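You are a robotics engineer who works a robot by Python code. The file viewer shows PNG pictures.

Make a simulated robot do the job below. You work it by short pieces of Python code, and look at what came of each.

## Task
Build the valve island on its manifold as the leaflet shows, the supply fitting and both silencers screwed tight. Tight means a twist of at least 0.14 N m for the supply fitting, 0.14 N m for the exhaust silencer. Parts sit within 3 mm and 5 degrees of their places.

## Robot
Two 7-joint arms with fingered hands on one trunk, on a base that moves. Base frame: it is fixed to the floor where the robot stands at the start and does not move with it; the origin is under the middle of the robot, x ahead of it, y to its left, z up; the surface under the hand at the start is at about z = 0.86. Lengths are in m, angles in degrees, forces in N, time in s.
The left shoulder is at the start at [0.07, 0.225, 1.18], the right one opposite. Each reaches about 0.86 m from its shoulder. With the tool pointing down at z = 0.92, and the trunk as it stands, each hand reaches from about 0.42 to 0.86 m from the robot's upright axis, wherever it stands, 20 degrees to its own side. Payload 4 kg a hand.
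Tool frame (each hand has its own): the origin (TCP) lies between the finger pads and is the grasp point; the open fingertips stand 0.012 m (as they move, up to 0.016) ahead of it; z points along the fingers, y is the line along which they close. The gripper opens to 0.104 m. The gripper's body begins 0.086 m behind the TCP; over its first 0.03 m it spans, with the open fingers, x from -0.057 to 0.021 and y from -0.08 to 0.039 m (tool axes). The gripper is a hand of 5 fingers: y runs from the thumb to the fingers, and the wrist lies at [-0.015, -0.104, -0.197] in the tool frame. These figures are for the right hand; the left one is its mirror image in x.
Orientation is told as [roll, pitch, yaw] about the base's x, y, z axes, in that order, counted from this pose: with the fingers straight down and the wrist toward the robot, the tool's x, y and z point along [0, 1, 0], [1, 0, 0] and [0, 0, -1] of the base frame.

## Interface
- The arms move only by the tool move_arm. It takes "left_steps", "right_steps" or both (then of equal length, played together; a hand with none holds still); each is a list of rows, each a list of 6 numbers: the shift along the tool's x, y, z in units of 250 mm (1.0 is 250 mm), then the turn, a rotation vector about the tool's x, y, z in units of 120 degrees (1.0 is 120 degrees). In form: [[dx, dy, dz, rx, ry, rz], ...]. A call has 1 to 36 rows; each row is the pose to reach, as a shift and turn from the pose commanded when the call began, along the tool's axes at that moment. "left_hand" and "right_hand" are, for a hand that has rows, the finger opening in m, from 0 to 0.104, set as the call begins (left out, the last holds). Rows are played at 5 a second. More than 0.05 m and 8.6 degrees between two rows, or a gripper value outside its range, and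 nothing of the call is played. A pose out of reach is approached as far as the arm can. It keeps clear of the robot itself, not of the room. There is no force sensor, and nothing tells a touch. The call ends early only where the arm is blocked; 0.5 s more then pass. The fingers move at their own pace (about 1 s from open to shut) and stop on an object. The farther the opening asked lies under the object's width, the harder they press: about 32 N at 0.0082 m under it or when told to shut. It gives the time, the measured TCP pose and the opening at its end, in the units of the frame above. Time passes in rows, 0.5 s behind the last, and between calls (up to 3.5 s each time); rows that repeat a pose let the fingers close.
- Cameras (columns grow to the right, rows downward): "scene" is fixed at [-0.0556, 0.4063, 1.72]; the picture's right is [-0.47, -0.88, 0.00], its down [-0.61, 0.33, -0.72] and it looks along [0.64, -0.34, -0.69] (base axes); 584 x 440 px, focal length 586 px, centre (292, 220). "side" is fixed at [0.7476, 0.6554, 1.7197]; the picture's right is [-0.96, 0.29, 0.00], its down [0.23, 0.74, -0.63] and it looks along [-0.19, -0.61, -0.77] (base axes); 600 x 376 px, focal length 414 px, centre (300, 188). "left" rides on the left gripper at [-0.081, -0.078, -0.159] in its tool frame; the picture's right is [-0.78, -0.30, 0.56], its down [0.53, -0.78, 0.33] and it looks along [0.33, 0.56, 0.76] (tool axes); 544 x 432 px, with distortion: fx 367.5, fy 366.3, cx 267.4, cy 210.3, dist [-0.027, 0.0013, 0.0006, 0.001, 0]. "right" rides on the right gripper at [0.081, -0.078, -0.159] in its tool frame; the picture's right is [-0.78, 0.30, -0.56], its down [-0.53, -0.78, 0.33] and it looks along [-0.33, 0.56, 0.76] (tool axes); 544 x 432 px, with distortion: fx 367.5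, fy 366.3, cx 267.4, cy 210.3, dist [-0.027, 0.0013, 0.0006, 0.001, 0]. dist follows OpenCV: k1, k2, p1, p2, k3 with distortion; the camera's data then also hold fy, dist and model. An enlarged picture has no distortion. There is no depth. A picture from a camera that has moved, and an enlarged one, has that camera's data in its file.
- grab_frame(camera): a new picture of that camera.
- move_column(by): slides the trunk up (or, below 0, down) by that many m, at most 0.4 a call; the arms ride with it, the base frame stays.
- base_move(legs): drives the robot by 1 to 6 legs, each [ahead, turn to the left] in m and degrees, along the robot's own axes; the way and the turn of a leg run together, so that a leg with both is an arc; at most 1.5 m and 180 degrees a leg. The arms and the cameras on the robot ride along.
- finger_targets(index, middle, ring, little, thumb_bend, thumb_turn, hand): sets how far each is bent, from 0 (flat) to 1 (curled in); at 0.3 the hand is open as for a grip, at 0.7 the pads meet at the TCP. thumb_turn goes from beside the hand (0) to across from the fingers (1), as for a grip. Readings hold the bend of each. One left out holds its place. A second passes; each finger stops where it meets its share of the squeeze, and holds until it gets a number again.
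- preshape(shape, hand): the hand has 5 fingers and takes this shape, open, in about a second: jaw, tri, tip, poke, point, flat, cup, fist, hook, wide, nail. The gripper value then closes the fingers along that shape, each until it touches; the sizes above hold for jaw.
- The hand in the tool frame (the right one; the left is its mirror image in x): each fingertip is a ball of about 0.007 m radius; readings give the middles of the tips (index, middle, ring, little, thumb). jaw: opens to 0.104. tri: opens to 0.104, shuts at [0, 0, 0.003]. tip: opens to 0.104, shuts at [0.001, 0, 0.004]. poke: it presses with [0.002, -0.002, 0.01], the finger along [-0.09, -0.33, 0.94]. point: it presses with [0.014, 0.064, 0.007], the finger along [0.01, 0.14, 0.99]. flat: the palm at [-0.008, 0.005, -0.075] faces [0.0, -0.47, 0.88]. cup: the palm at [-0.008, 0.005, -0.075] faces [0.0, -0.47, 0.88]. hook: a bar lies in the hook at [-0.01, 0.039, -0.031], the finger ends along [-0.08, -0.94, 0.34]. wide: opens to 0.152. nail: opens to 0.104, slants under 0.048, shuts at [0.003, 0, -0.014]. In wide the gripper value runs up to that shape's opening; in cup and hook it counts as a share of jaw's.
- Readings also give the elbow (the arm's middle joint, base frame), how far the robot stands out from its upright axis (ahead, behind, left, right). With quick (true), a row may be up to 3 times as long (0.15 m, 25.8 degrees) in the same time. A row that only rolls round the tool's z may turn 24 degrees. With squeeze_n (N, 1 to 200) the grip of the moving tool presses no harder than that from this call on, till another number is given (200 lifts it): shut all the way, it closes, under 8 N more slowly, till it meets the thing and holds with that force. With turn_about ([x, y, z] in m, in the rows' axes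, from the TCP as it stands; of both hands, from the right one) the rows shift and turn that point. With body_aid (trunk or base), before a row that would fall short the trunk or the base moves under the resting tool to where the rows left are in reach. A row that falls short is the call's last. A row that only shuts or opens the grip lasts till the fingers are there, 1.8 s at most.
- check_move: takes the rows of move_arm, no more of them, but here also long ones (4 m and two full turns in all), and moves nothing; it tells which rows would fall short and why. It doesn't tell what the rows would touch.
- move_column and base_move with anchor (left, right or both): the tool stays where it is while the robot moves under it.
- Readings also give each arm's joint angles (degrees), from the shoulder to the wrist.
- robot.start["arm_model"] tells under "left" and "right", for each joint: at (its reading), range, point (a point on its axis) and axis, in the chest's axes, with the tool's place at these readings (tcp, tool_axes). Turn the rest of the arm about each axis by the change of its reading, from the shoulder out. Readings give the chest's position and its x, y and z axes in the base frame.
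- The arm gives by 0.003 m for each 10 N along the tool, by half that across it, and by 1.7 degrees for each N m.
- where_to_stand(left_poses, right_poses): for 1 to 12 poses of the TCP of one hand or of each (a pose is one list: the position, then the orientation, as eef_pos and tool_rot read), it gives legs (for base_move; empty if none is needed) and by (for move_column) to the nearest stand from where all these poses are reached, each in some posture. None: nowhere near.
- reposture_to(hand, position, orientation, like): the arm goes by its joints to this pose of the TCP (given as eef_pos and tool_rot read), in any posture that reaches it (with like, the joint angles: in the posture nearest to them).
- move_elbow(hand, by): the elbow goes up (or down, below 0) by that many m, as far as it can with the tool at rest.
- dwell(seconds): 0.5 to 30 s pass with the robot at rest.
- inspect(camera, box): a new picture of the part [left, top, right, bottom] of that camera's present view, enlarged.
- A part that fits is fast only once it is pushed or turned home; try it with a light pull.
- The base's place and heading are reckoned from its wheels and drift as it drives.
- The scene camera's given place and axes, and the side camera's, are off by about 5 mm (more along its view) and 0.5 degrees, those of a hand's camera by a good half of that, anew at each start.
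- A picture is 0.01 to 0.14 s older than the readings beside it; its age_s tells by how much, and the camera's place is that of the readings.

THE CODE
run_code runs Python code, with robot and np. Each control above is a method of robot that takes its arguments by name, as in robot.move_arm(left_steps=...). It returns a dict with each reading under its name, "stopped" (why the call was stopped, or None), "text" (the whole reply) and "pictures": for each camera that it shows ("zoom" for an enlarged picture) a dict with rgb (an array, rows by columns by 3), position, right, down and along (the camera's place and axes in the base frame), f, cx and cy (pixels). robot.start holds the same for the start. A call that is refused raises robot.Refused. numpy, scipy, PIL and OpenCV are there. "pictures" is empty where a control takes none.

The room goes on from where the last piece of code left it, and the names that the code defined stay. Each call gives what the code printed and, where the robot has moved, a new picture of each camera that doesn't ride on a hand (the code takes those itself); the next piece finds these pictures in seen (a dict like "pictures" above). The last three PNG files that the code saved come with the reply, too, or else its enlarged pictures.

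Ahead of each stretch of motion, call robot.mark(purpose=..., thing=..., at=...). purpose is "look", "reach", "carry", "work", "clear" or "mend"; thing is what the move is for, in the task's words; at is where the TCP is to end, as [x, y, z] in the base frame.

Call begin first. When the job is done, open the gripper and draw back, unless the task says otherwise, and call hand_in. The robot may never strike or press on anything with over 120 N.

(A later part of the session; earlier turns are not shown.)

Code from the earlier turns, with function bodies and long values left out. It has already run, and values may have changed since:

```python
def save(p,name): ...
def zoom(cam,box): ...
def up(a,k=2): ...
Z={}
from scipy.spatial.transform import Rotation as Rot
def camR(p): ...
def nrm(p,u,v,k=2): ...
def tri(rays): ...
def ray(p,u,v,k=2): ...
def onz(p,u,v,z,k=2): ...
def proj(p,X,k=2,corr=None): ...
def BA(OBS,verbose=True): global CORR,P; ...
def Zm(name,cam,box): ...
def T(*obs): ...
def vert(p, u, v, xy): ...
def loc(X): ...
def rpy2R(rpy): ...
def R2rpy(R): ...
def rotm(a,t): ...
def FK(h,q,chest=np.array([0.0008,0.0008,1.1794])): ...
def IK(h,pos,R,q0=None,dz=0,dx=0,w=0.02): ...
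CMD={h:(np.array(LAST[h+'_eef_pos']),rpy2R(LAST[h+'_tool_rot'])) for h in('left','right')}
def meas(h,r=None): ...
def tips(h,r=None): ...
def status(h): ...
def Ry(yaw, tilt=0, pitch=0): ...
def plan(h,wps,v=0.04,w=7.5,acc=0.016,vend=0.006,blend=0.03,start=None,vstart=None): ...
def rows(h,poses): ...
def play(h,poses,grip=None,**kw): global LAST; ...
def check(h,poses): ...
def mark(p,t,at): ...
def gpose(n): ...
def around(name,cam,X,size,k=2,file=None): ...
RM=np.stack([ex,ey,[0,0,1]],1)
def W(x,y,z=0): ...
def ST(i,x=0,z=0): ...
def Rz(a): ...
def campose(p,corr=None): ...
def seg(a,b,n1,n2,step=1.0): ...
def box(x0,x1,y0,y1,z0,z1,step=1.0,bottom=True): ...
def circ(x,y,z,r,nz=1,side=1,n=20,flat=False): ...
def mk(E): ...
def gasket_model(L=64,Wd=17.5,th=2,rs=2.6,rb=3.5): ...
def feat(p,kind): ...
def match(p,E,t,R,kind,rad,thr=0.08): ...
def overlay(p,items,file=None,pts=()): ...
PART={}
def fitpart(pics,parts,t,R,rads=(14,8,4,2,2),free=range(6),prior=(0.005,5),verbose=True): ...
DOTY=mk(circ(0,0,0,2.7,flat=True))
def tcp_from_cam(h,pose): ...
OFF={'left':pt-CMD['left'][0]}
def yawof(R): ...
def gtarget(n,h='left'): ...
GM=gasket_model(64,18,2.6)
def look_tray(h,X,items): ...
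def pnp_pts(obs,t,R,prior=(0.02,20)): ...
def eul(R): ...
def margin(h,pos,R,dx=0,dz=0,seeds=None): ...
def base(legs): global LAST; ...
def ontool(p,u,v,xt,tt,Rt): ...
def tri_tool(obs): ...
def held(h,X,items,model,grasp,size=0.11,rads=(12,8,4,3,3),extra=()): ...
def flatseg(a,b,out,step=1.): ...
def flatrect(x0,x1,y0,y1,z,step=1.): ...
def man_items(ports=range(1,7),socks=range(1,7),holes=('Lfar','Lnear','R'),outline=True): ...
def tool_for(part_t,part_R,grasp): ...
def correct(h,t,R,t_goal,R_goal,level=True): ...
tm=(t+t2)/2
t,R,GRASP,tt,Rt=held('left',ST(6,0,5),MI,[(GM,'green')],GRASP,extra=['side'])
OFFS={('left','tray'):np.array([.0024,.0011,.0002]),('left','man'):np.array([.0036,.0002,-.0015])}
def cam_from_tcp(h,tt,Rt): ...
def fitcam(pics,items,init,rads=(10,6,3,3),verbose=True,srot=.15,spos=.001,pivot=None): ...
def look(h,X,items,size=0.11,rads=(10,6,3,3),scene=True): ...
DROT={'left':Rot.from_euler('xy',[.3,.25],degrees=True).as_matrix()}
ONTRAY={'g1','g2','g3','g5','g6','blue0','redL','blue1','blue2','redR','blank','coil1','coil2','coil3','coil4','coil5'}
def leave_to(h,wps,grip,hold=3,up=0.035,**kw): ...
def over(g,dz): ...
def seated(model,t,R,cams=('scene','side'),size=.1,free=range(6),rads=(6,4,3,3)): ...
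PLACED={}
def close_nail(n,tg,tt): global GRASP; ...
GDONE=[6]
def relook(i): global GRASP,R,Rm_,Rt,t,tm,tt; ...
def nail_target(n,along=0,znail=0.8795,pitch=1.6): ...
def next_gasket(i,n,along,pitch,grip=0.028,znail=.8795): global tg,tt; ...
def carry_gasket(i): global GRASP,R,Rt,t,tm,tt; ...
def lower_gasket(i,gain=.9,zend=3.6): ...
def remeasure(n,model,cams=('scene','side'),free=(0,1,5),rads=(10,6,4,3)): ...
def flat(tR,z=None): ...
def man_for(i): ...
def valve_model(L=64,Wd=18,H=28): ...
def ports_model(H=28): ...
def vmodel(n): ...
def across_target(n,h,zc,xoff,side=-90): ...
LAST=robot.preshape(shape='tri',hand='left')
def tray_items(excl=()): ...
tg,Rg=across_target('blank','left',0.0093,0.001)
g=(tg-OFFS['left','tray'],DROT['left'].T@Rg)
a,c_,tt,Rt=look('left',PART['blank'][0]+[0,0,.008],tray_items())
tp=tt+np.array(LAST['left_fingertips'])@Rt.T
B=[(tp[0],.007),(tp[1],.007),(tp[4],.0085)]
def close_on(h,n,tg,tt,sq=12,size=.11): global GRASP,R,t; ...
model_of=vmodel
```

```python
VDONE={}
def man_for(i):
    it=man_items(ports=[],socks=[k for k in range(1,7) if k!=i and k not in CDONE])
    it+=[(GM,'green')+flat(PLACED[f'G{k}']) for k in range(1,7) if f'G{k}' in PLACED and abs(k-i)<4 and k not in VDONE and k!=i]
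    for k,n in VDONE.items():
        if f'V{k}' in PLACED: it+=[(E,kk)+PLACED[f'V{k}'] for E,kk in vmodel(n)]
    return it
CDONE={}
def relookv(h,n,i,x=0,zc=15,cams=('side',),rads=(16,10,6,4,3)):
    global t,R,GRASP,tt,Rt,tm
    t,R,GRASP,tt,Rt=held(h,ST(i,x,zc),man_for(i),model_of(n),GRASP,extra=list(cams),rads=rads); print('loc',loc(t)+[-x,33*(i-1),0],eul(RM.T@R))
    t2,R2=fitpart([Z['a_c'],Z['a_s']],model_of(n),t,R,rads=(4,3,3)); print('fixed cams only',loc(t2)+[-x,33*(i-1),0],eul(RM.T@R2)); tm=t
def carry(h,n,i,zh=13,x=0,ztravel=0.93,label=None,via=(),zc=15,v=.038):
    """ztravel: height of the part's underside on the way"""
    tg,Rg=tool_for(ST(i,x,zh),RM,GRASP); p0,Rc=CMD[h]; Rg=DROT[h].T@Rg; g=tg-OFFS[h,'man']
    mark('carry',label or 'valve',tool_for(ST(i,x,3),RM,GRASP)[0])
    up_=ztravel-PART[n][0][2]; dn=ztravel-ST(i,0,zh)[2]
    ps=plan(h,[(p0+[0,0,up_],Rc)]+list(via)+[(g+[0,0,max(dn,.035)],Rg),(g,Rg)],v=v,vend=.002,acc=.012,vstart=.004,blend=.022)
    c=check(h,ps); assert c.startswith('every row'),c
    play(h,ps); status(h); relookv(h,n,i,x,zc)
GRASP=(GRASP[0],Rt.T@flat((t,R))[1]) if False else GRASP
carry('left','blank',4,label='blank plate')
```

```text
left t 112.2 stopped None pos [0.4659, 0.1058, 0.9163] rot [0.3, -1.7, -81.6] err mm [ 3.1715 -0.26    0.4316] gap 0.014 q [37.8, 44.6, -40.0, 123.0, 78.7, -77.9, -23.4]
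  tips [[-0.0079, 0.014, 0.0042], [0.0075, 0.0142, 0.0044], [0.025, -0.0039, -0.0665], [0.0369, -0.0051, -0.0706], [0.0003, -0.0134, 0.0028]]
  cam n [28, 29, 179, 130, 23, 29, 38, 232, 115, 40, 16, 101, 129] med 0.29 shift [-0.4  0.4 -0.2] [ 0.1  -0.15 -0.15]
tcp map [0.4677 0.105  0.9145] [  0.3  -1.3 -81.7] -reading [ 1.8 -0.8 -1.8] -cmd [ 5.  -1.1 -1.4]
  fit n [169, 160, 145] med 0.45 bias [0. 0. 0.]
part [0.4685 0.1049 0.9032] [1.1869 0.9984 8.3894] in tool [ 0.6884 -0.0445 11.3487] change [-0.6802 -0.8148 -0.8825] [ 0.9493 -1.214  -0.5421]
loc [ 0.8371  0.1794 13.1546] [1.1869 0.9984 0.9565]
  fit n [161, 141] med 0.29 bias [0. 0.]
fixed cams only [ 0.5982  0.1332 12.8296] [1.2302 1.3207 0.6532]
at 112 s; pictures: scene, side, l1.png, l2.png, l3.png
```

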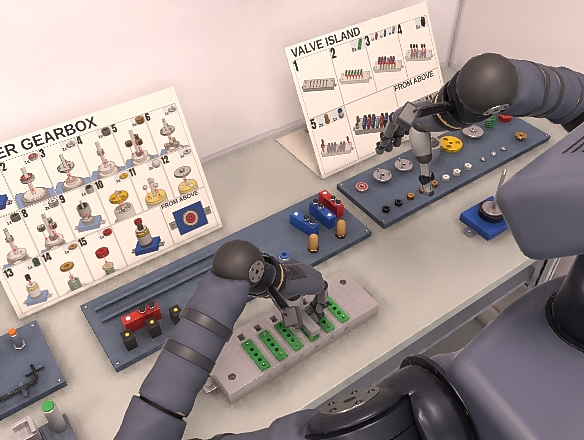

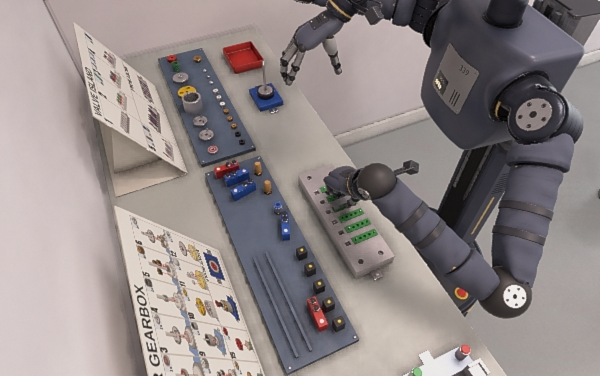

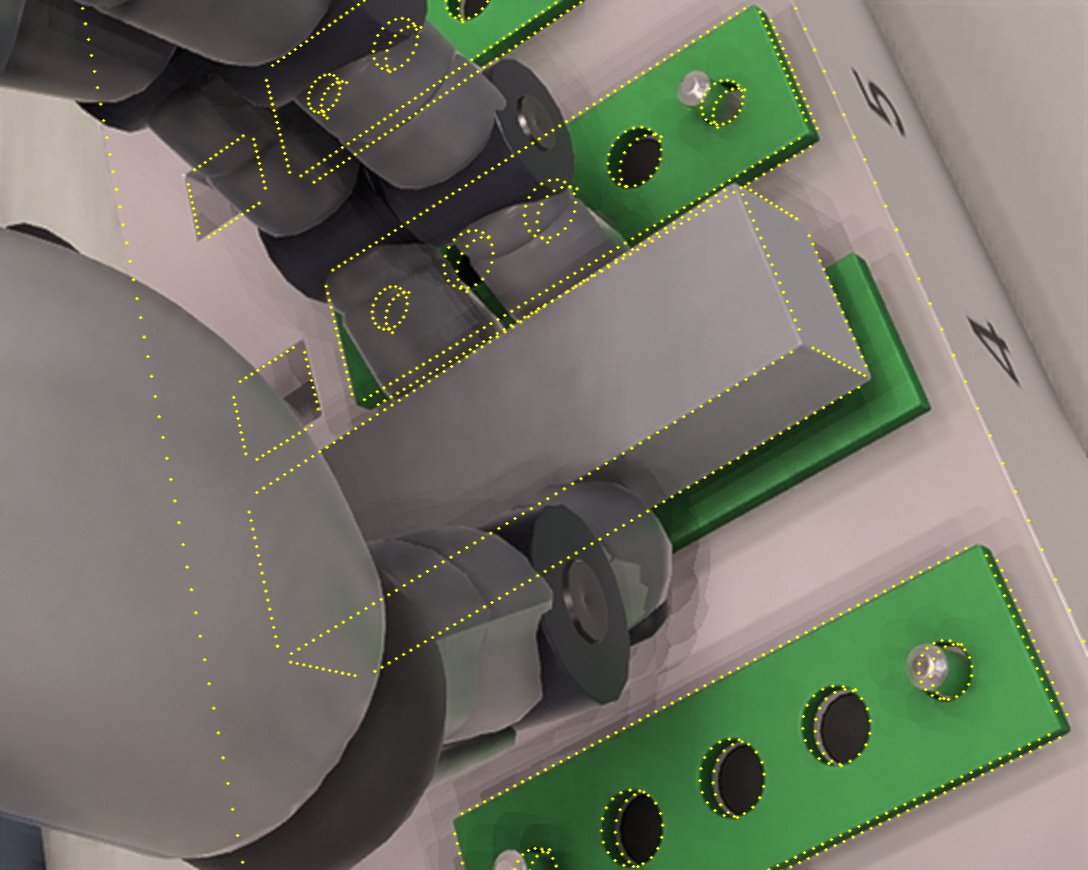

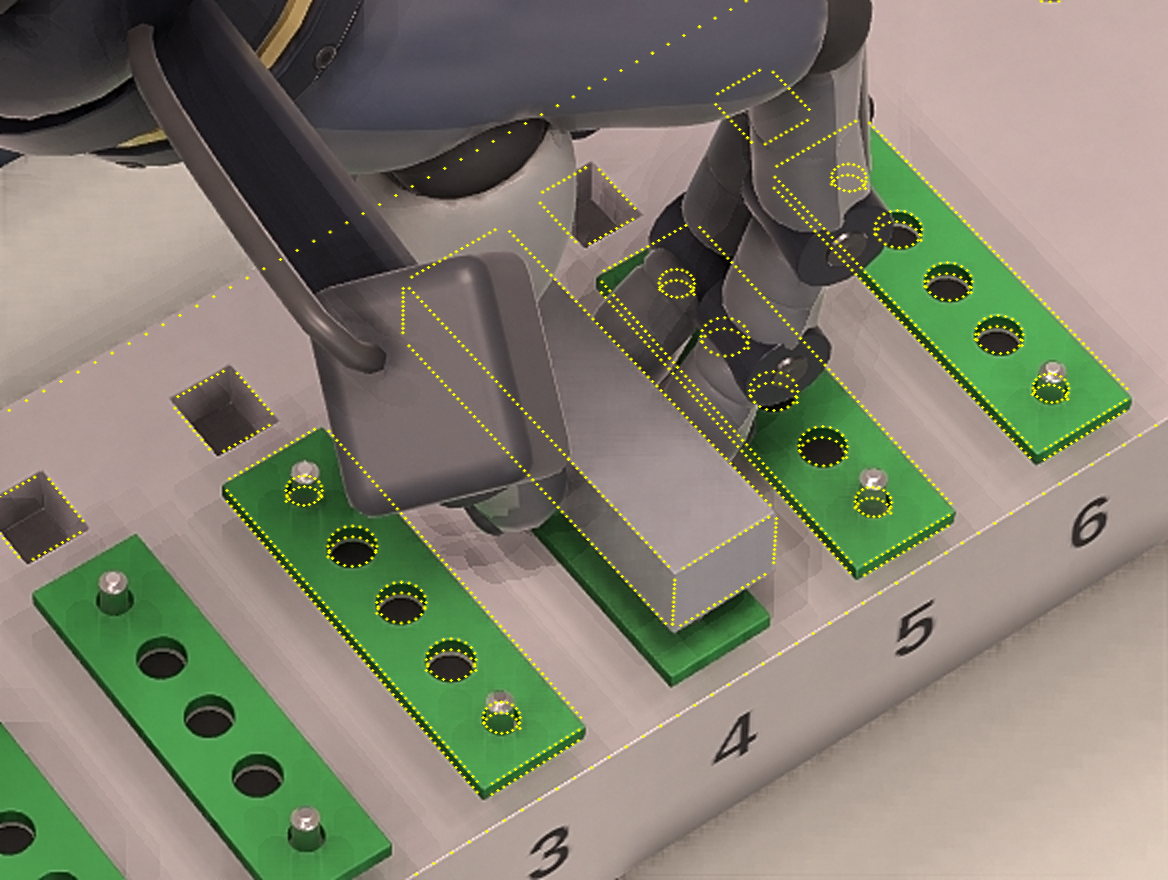

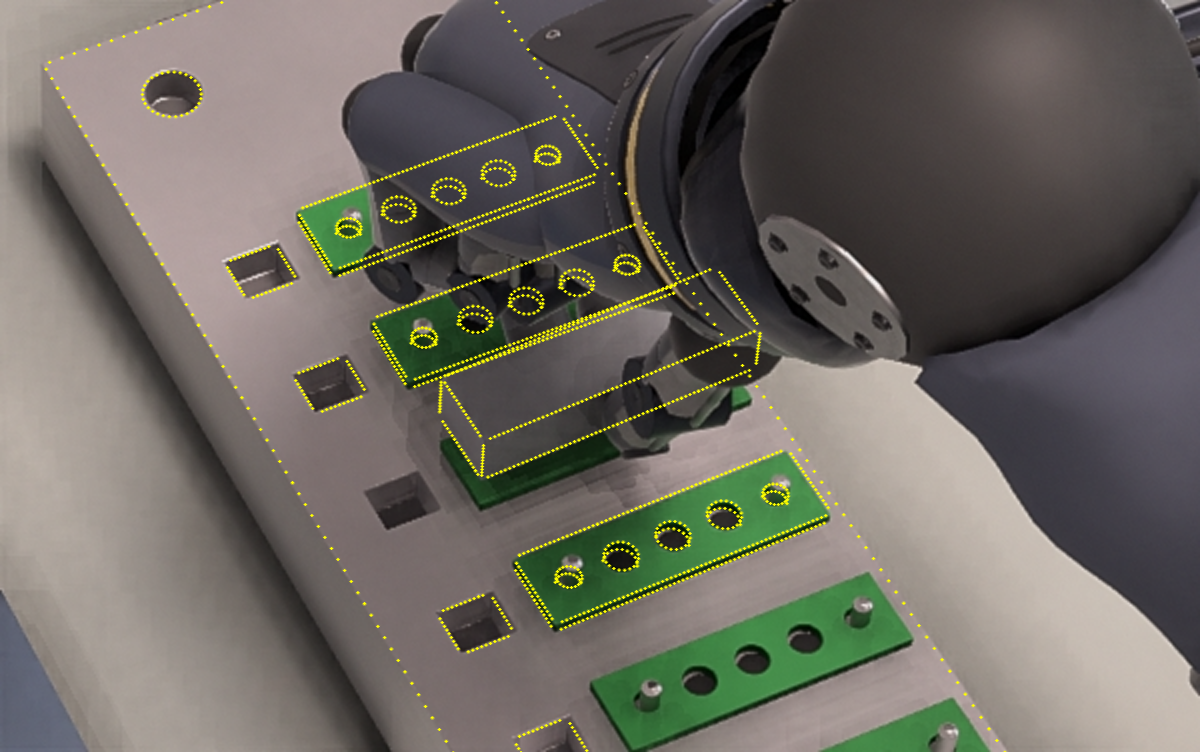

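```python
for i in (1,2): PLACED[f'G{i}']=seated([(GM,'green')],ST(i,0,3),RM)
STEADY={'left':np.array([.004,-.0007,-.0006])}
def lower(h,n,i,zend=3.5,x=0,ztop=10.2,lev=.8,wash=.5,zc=15,step=1.8):
    goal=ST(i,x,zend)
    if h in STEADY: goal[:2]-=wash*(STEADY[h]-OFF[h])[:2]
    e=eul(RM.T@R); Rn=RM@Rot.from_euler('xyz',[e[0]*lev,e[1]*lev,e[2]],degrees=True).as_matrix()
    g=correct(h,tm,Rn,goal,RM,level=True); top=tm[2]-goal[2]; z12=(ztop-zend)/1000
    zs=[min(top,max(z12,(top+z12)/2)),min(top,z12)]; k=int(np.ceil(zs[-1]*1000/step)); zs+=list(np.linspace(zs[-1],0,k+1)[1:])
    play(h,[(g[0]+[0,0,z],g[1]) for z in zs]); status(h); relookv(h,n,i,x,zc)
lower('left','blank',4,zend=3.2)
```

```text
fit n [228, 235] med 0.16 bias [-0.1 -0.2]
seated [ 0.2605 -0.1793  3.866 ] [ 4.9344 -0.1119  0.2682]
  fit n [227, 233] med 0.13 bias [-0.1 -0.1]
seated [  0.2779 -33.4341   3.8717] [ 4.8567 -0.2494  0.1087]
left t 113.7 stopped None pos [0.4638, 0.1064, 0.9063] rot [1.1, -2.8, -82.9] err mm [1.5582 0.6447 0.4027] gap 0.013 q [35.9, 45.2, -40.0, 122.8, 78.7, -75.9, -26.3]
  tips [[-0.0079, 0.014, 0.0042], [0.0088, 0.0145, 0.0046], [0.025, -0.0039, -0.0665], [0.0373, -0.0048, -0.0702], [0.0003, -0.0134, 0.0028]]
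  cam n [27, 27, 186, 120, 15, 39, 193, 227, 87, 19, 13, 86, 103] med 0.22 shift [ 0.4 -0.9  0.9] [ 0.04 -0.26 -0.1 ]
tcp map [0.4663 0.1043 0.9056] [  1.1  -2.5 -83. ] -reading [ 2.5 -2.1 -0.7] -cmd [ 4.  -1.4 -0.3]
  fit n [166, 170, 112] med 0.43 bias [0. 0. 0.]
part [0.4672 0.1044 0.8945] [0.7841 0.1749 7.5434] in tool [ 0.7296 -0.3964 11.1056] change [ 0.0411 -0.3519 -0.2431] [ 0.7858 -0.0511 -0.3758]
loc [-0.4745 -0.1451  4.5025] [0.7841 0.1749 0.1104]
  fit n [172, 115] med 0.23 bias [0. 0.]
fixed cams only [-0.5462 -0.0825  4.1995] [ 1.1865  0.08   -0.0979]
at 114 s; pictures: scene, side, l1.png, l2.png, l3.png
```

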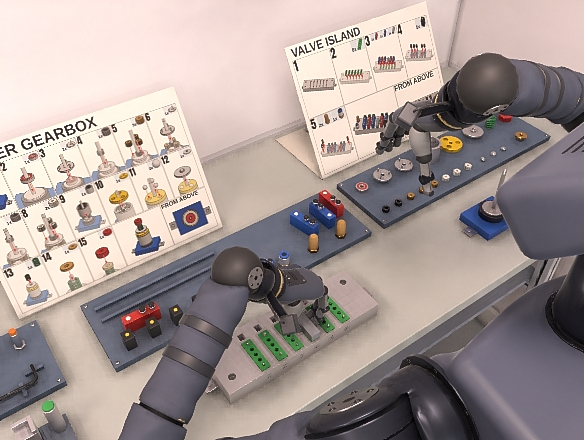

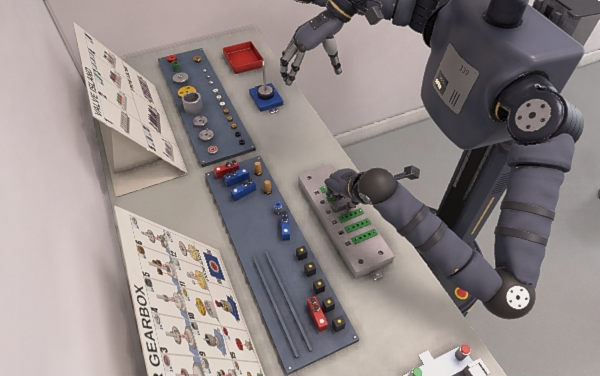

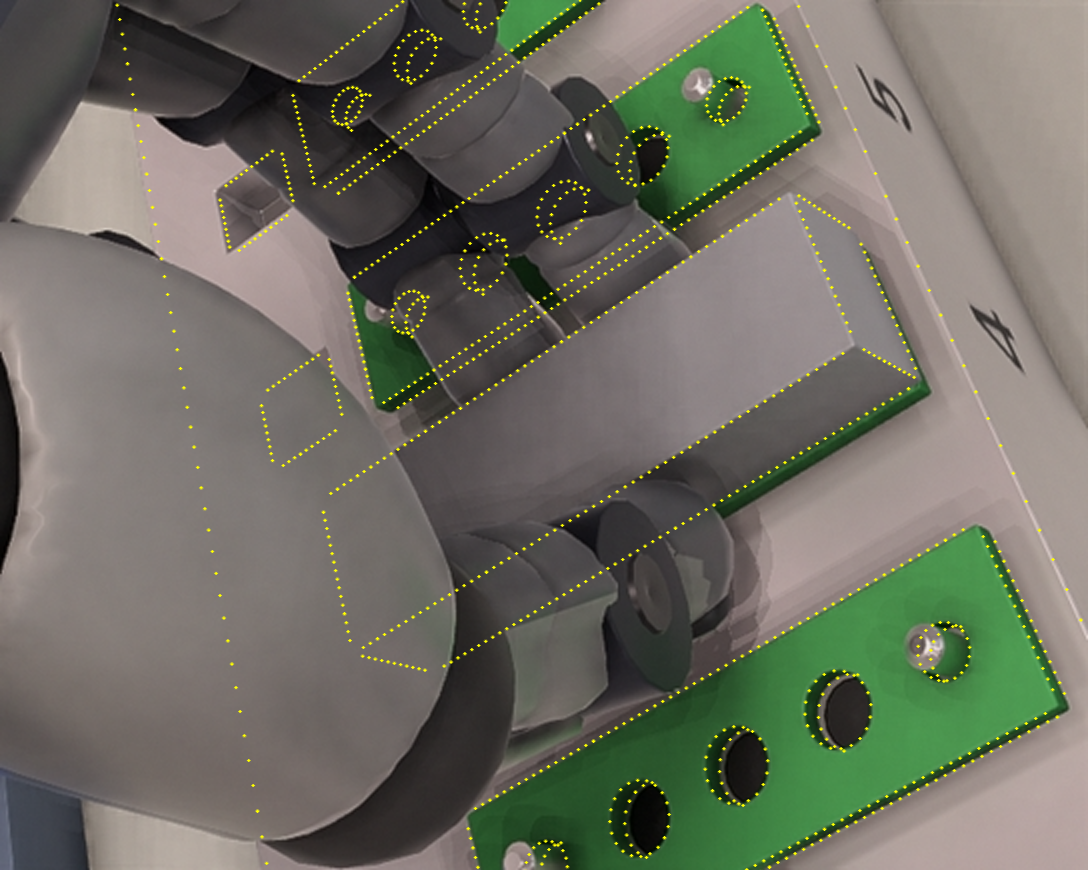

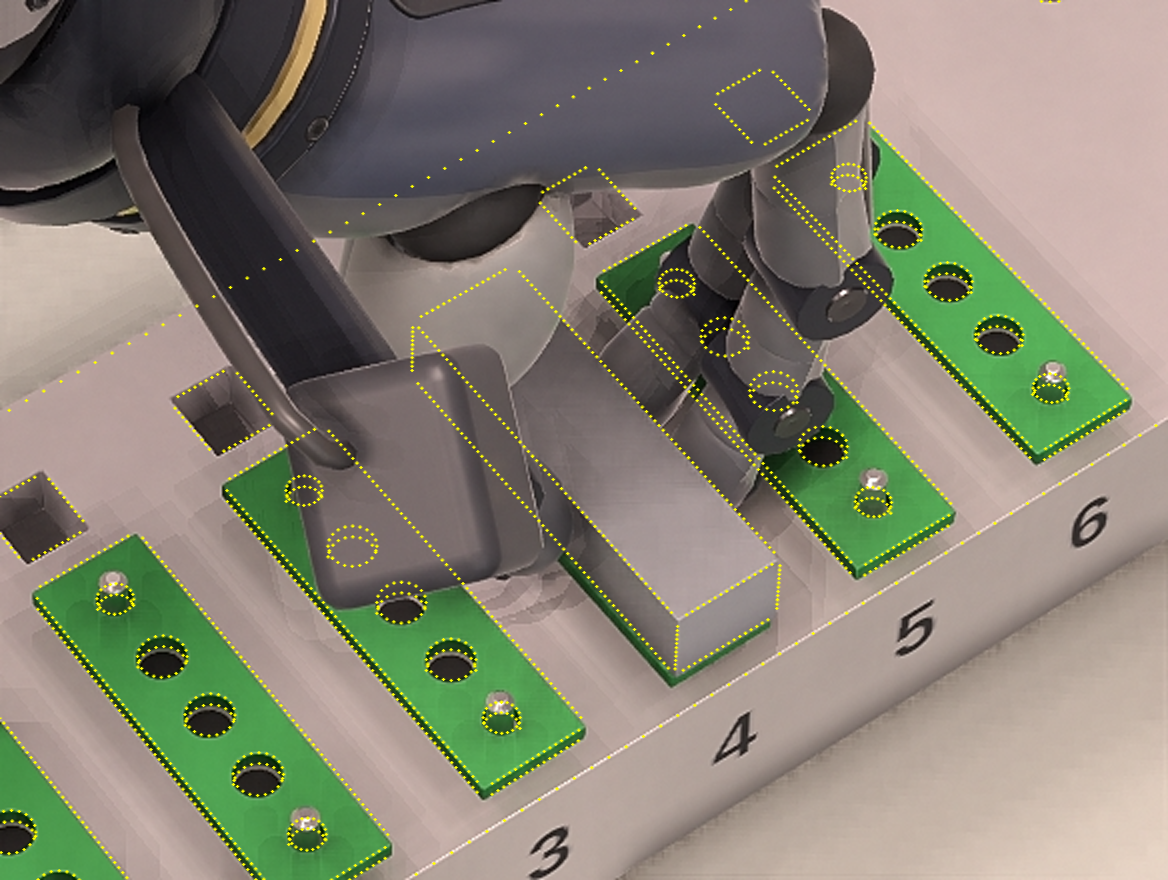

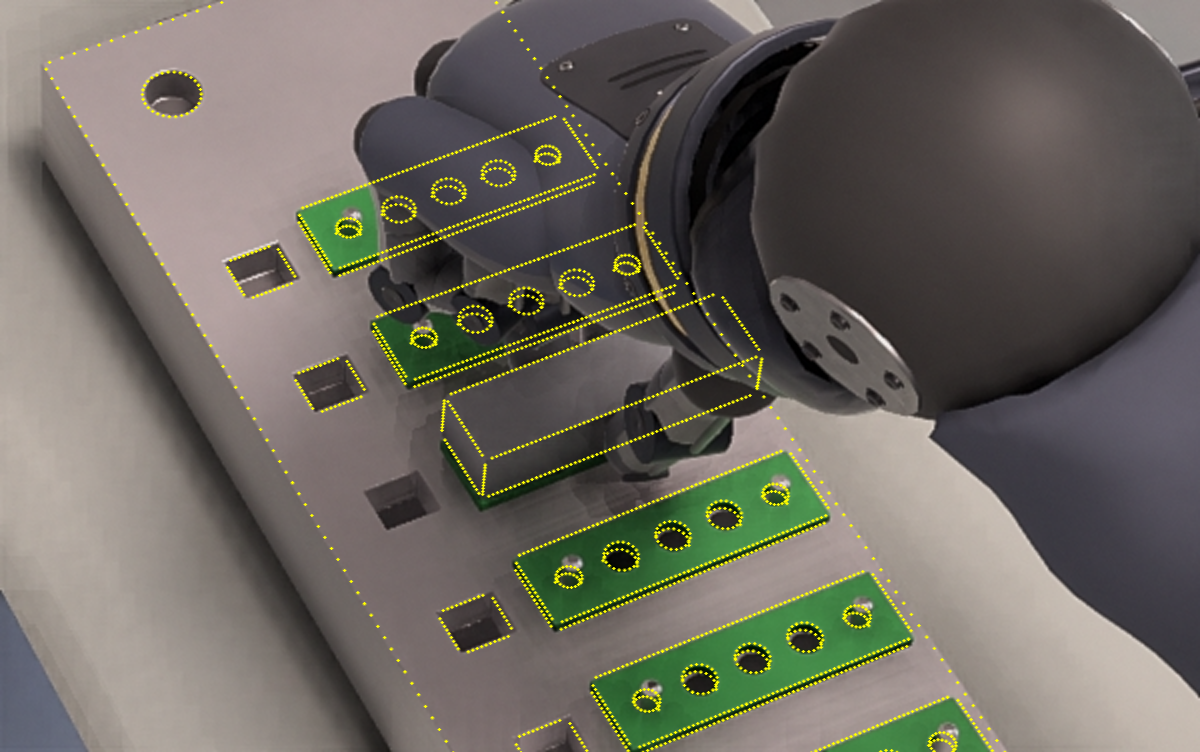

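```python
p0,Rc=CMD['left']; mark('work','blank plate',p0+OFF['left']+[0,0,-.002])
play('left',[(p0+[0,0,-dz],Rc) for dz in(.002,.0045)],0.0,squeeze_n=20); status('left'); relookv('left','blank',4)
```

```text
left t 114.4 stopped None pos [0.4651, 0.1057, 0.9072] rot [1.2, -2.9, -82.8] err mm [ 2.8582 -0.0553  5.8027] gap 0.0129 q [35.6, 45.3, -39.9, 122.8, 78.5, -75.6, -26.5]
  tips [[-0.0094, 0.0126, 0.0042], [0.0098, 0.0133, 0.0032], [0.025, -0.0039, -0.0665], [0.0373, -0.0048, -0.0702], [0.0003, -0.0134, 0.0028]]
  cam n [28, 29, 176, 118, 16, 35, 197, 222, 93, 18, 14, 89, 103] med 0.24 shift [-0.9  0.5 -1. ] [ 0.05 -0.28 -0.12]
tcp map [0.4664 0.1048 0.9048] [  1.3  -2.6 -82.9] -reading [ 1.3 -0.9 -2.4] -cmd [ 4.2 -0.9  3.4]
  fit n [164, 166, 119] med 0.45 bias [0. 0. 0.]
part [0.4675 0.1048 0.8947] [1.3688 0.4719 7.3619] in tool [ 0.8098 -0.2844 10.0811] change [ 0.0802  0.112  -1.0245] [ 0.6664 -0.4401  0.2607]
loc [-0.1974  0.2436  4.7393] [ 1.3688  0.4719 -0.0711]
  fit n [167, 120] med 0.23 bias [0. 0.]
fixed cams only [-0.2019  0.2391  4.3688] [ 1.6958  0.3311 -0.1911]
at 114 s; pictures: scene, side, l1.png, l2.png, l3.png
```

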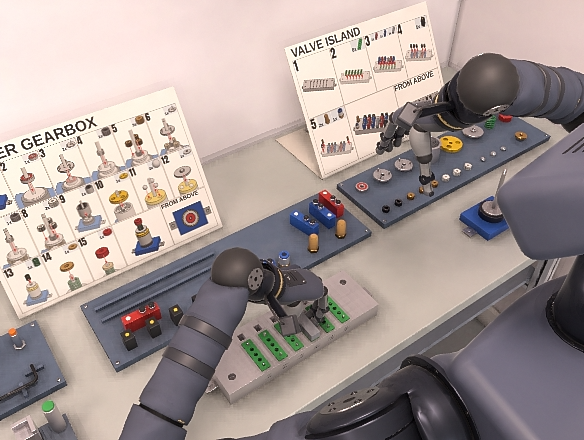

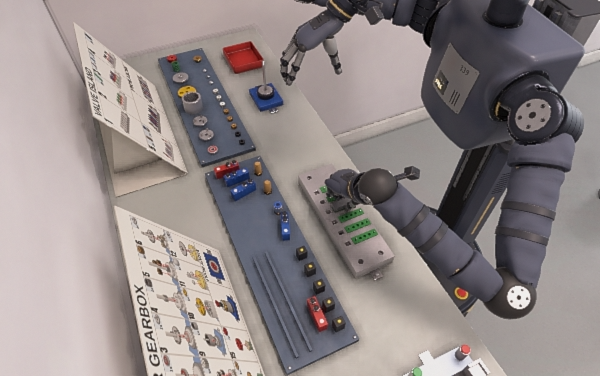

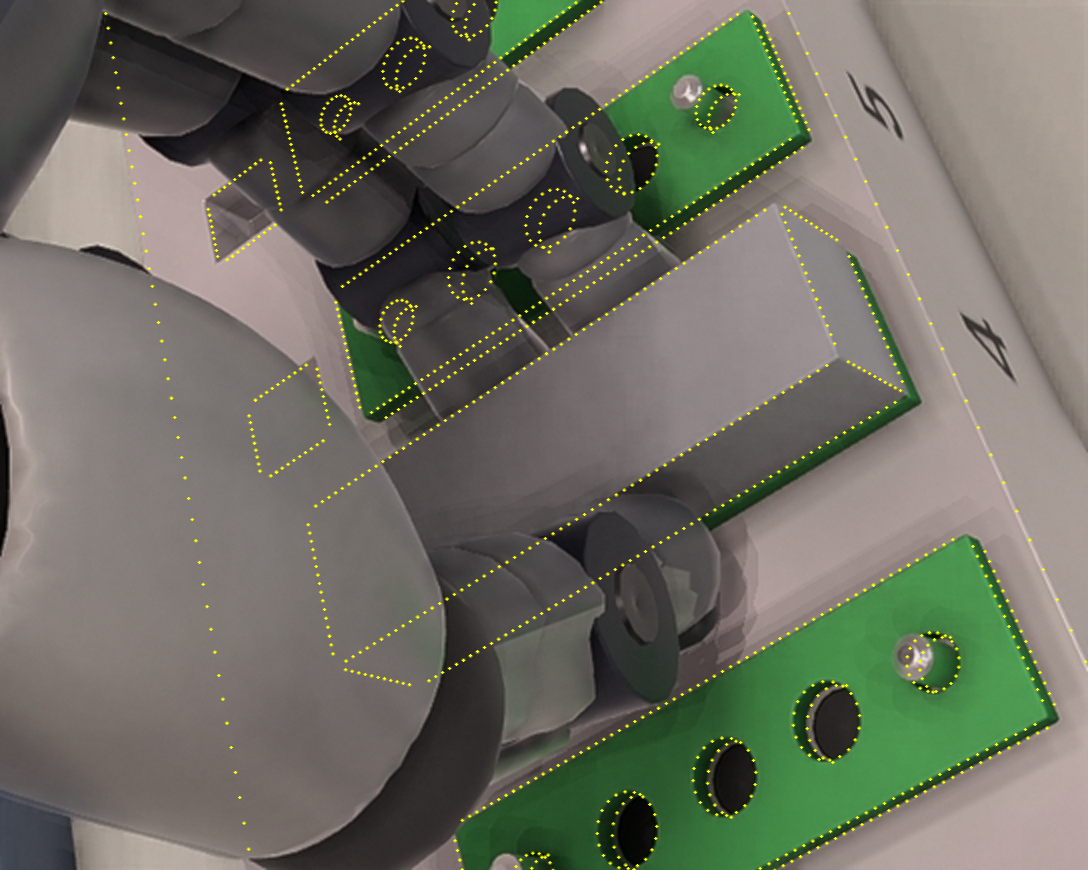

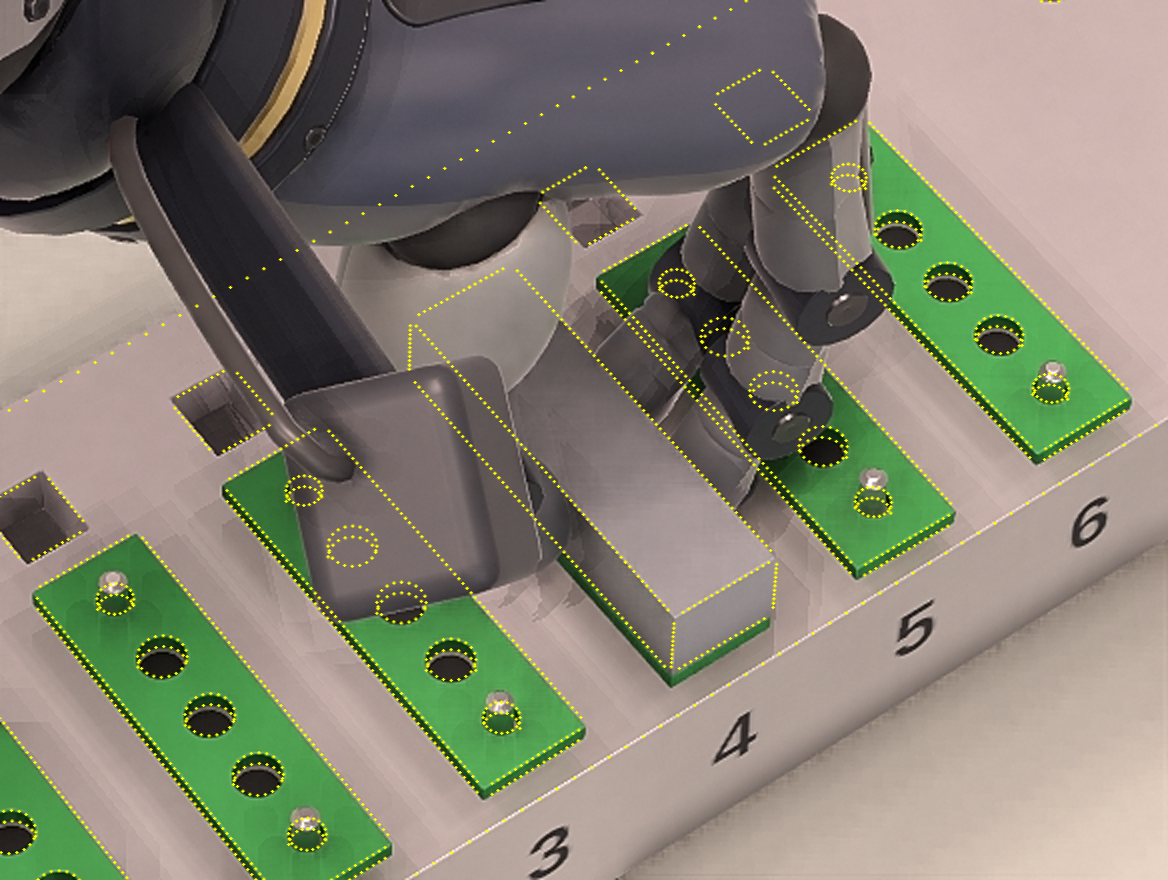

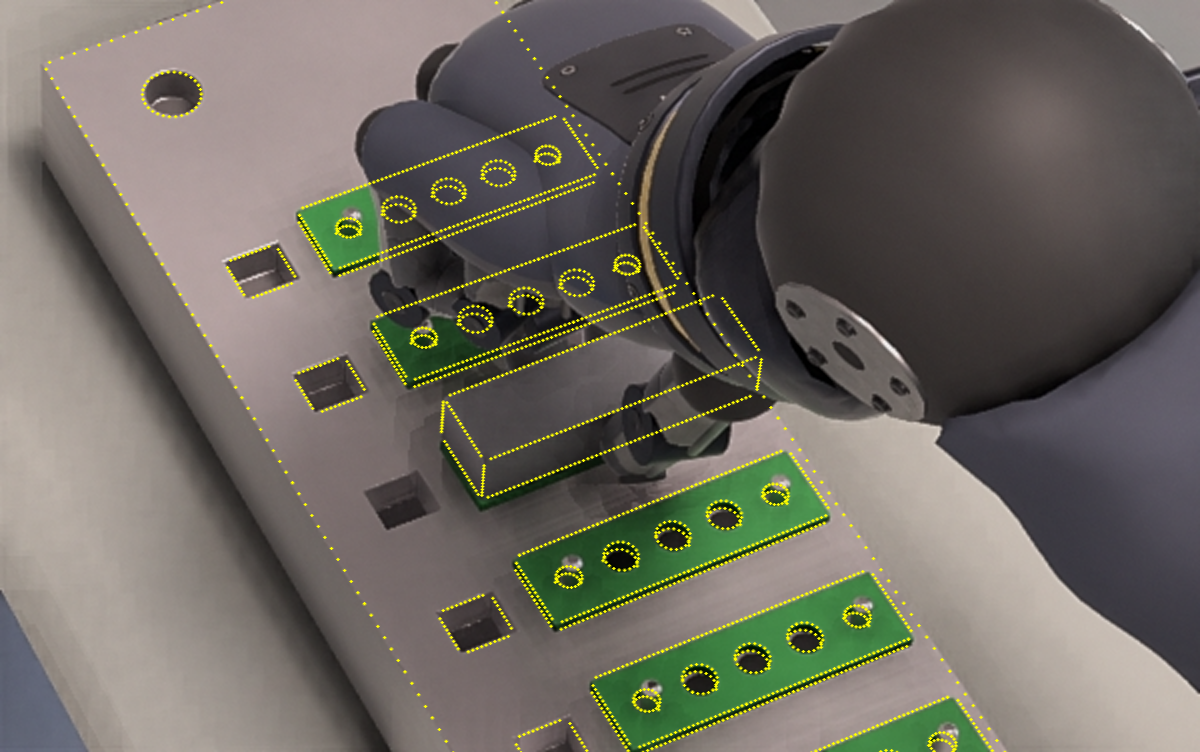

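```python
p1,Rc=CMD['left']
play('left',[(p1+[0,0,dz],Rc) for dz in(.0035,.0068)]); status('left'); relookv('left','blank',4)
```

```text
left t 115.1 stopped None pos [0.4645, 0.1067, 0.9079] rot [1.0, -2.7, -83.0] err mm [ 2.2582  0.9447 -0.2973] gap 0.0128 q [36.1, 45.2, -40.0, 122.8, 78.8, -76.1, -26.2]
  tips [[-0.0094, 0.0126, 0.0042], [0.0089, 0.0128, 0.0036], [0.025, -0.0039, -0.0665], [0.0373, -0.0048, -0.0702], [0.0003, -0.0134, 0.0028]]
  cam n [29, 26, 187, 111, 36, 199, 227, 94, 19, 20, 88, 104] med 0.23 shift [ 0.2 -0.6 -0.2] [ 0.07 -0.25  0.01]
tcp map [0.4666 0.1049 0.906 ] [  1.   -2.3 -83. ] -reading [ 2.1 -1.8 -1.9] -cmd [ 4.4 -0.9 -2.2]
  fit n [169, 169, 120] med 0.44 bias [0. 0. 0.]
part [0.4675 0.1048 0.8947] [1.3192 0.3997 7.4486] in tool [ 0.6783 -0.2483 11.3628] change [-0.1315  0.0362  1.2817] [-0.2715  0.3064 -0.1517]
loc [-0.1421  0.2292  4.682 ] [1.3192 0.3997 0.0157]
  fit n [172, 119] med 0.26 bias [0. 0.]
fixed cams only [-0.1574  0.3228  4.4692] [ 1.7472  0.1626 -0.0562]
at 115 s; pictures: scene, side, l1.png, l2.png, l3.png
```

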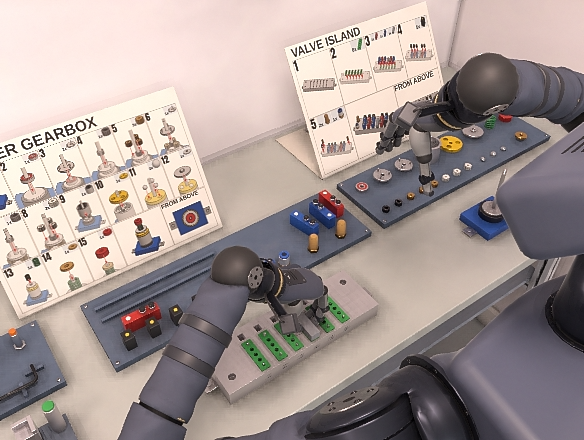

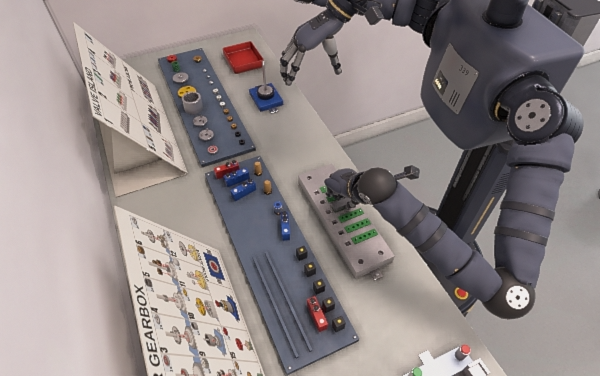

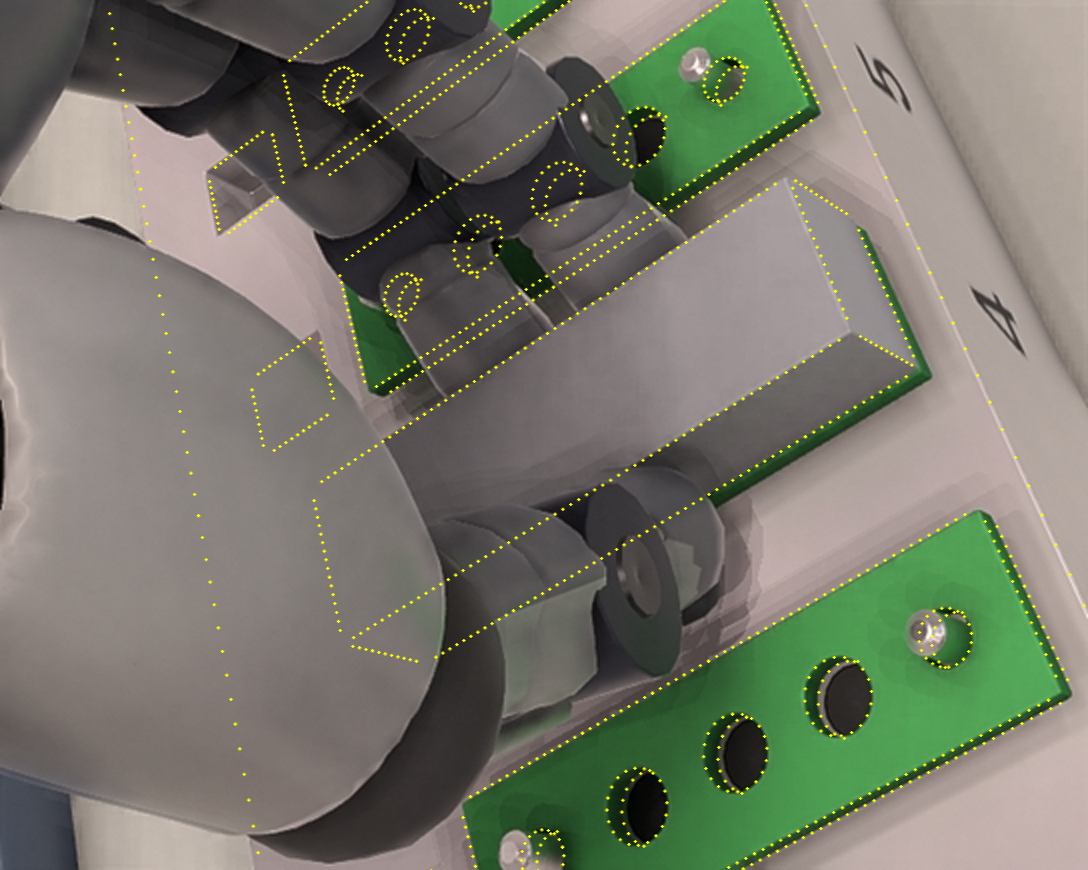

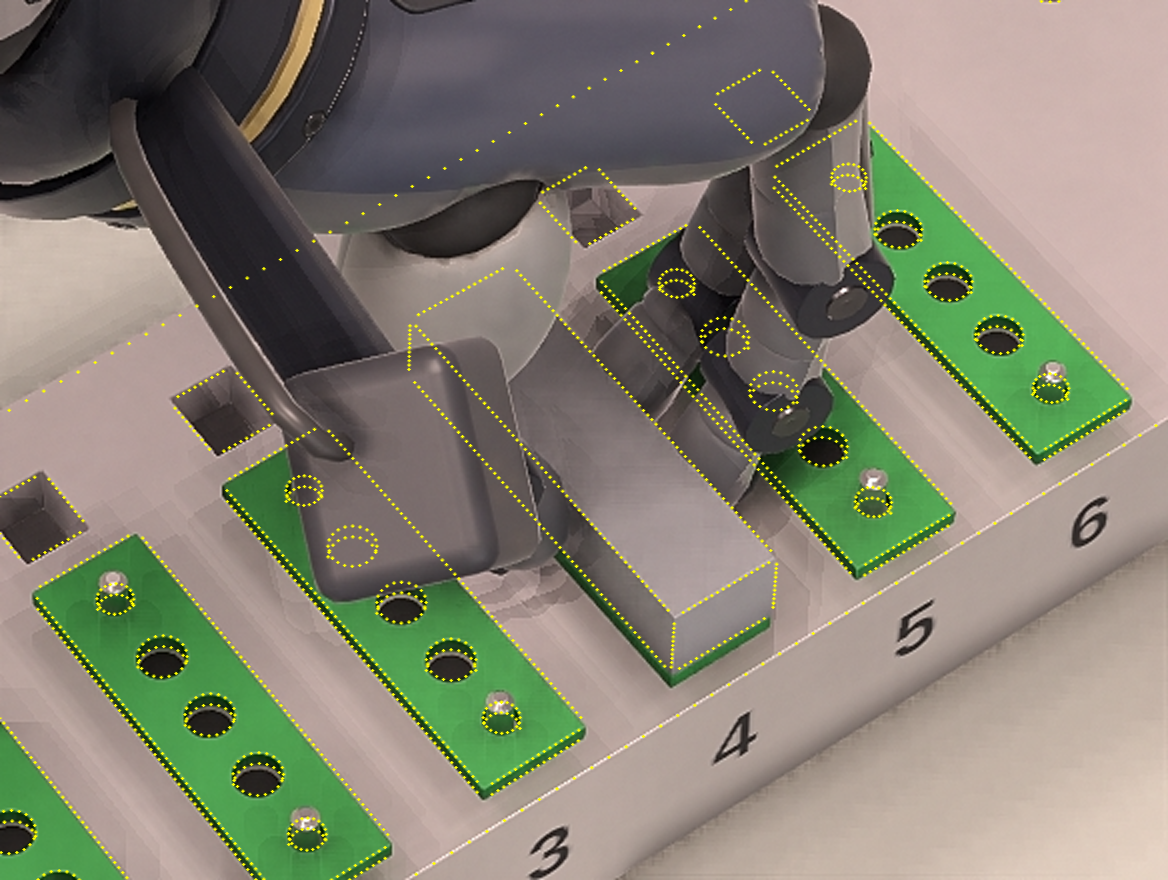

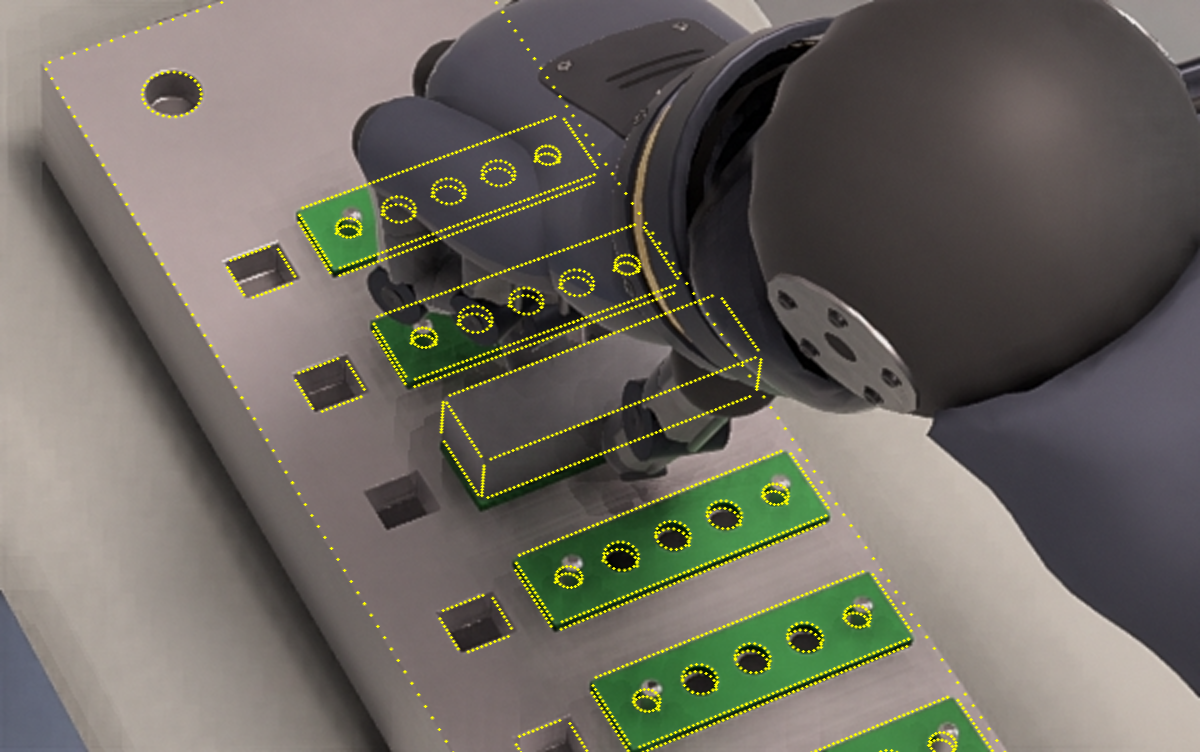

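```python
VDONE[4]='blank'; PLACED['V4']=flat((t,R))
def go_pick(h,n,tg,Rg,grip,up=.045,hover=.05,label='valve',hold=3,via=(),size=.11):
    global tt
    g=(tg-OFFS[h,'tray'],DROT[h].T@Rg); mark('reach',label,tg)
    leave_to(h,list(via)+[over(g,hover),over(g,.0005)],grip,up=up,vend=.003,hold=hold); status(h)
    a,c_,tt,Rt=look(h,PART[n][0]+[0,0,.015],tray_items(),size); print('to go',(tg-tt)*1000)
    tp=tt+np.array(LAST[h+'_fingertips'])@Rt.T; B=[(tp[0],.007),(tp[4],.0085)]
    overlay(a,tray_items(),'l1.png',B);overlay(c_,tray_items(),'l2.png',B)
remeasure('blue0',vmodel('blue0'),cams=('side',))
tg,Rg=across_target('blue0','left',0.021,-0.001)
p0=CMD['left'][0]; g=(p0+[0,0,-.002],CMD['left'][1])
go_pick('left','blue0',tg,Rg,0.032,up=.04,hover=.05,label='blue valve')
PLACED['V4']=flat(seated(vmodel('blank'),*PLACED['V4'])); save(up(Z['v0']['rgb']),'l3.png')
```

```text
fit n [199, 213, 20] med 0.33 bias [0.4 0.  0.6]
blue0 [0.6237 0.1168 0.8728] 77.56687898887665 moved [-0.0422 -0.2395  0.    ]
left t 120.0 stopped None pos [0.6213, 0.119, 0.899] rot [-0.2, -0.5, -12.2] err mm [0.7953 2.2904 1.5951] gap 0.0309 q [43.8, 30.5, -45.2, 108.6, 31.3, -85.2, 38.2]
  tips [[-0.009, 0.0226, 0.0035], [0.0086, 0.0225, 0.0039], [0.0242, -0.0076, -0.0547], [0.036, -0.0081, -0.0617], [-0.0002, -0.0234, 0.0038]]
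  cam n [130, 192, 8, 116, 72, 24, 18, 162, 259, 20, 58, 58] med 0.26 shift [-1.1 -1.6 -0.2] [ 0.22 -0.12  0.17]
tcp map [0.622  0.1167 0.8983] [  0.3  -0.3 -12. ] -reading [ 0.7 -2.3 -0.7] -cmd [1.5 0.  0.9]
to go [ 1.9939  1.0583 -1.0245]
  fit n [246, 146] med 0.24 bias [0. 0.]
seated [ -0.1484 -98.5148   4.5834] [2.0127 0.057  0.0573]
at 120 s; pictures: scene, side, l1.png, l2.png, l3.png
```

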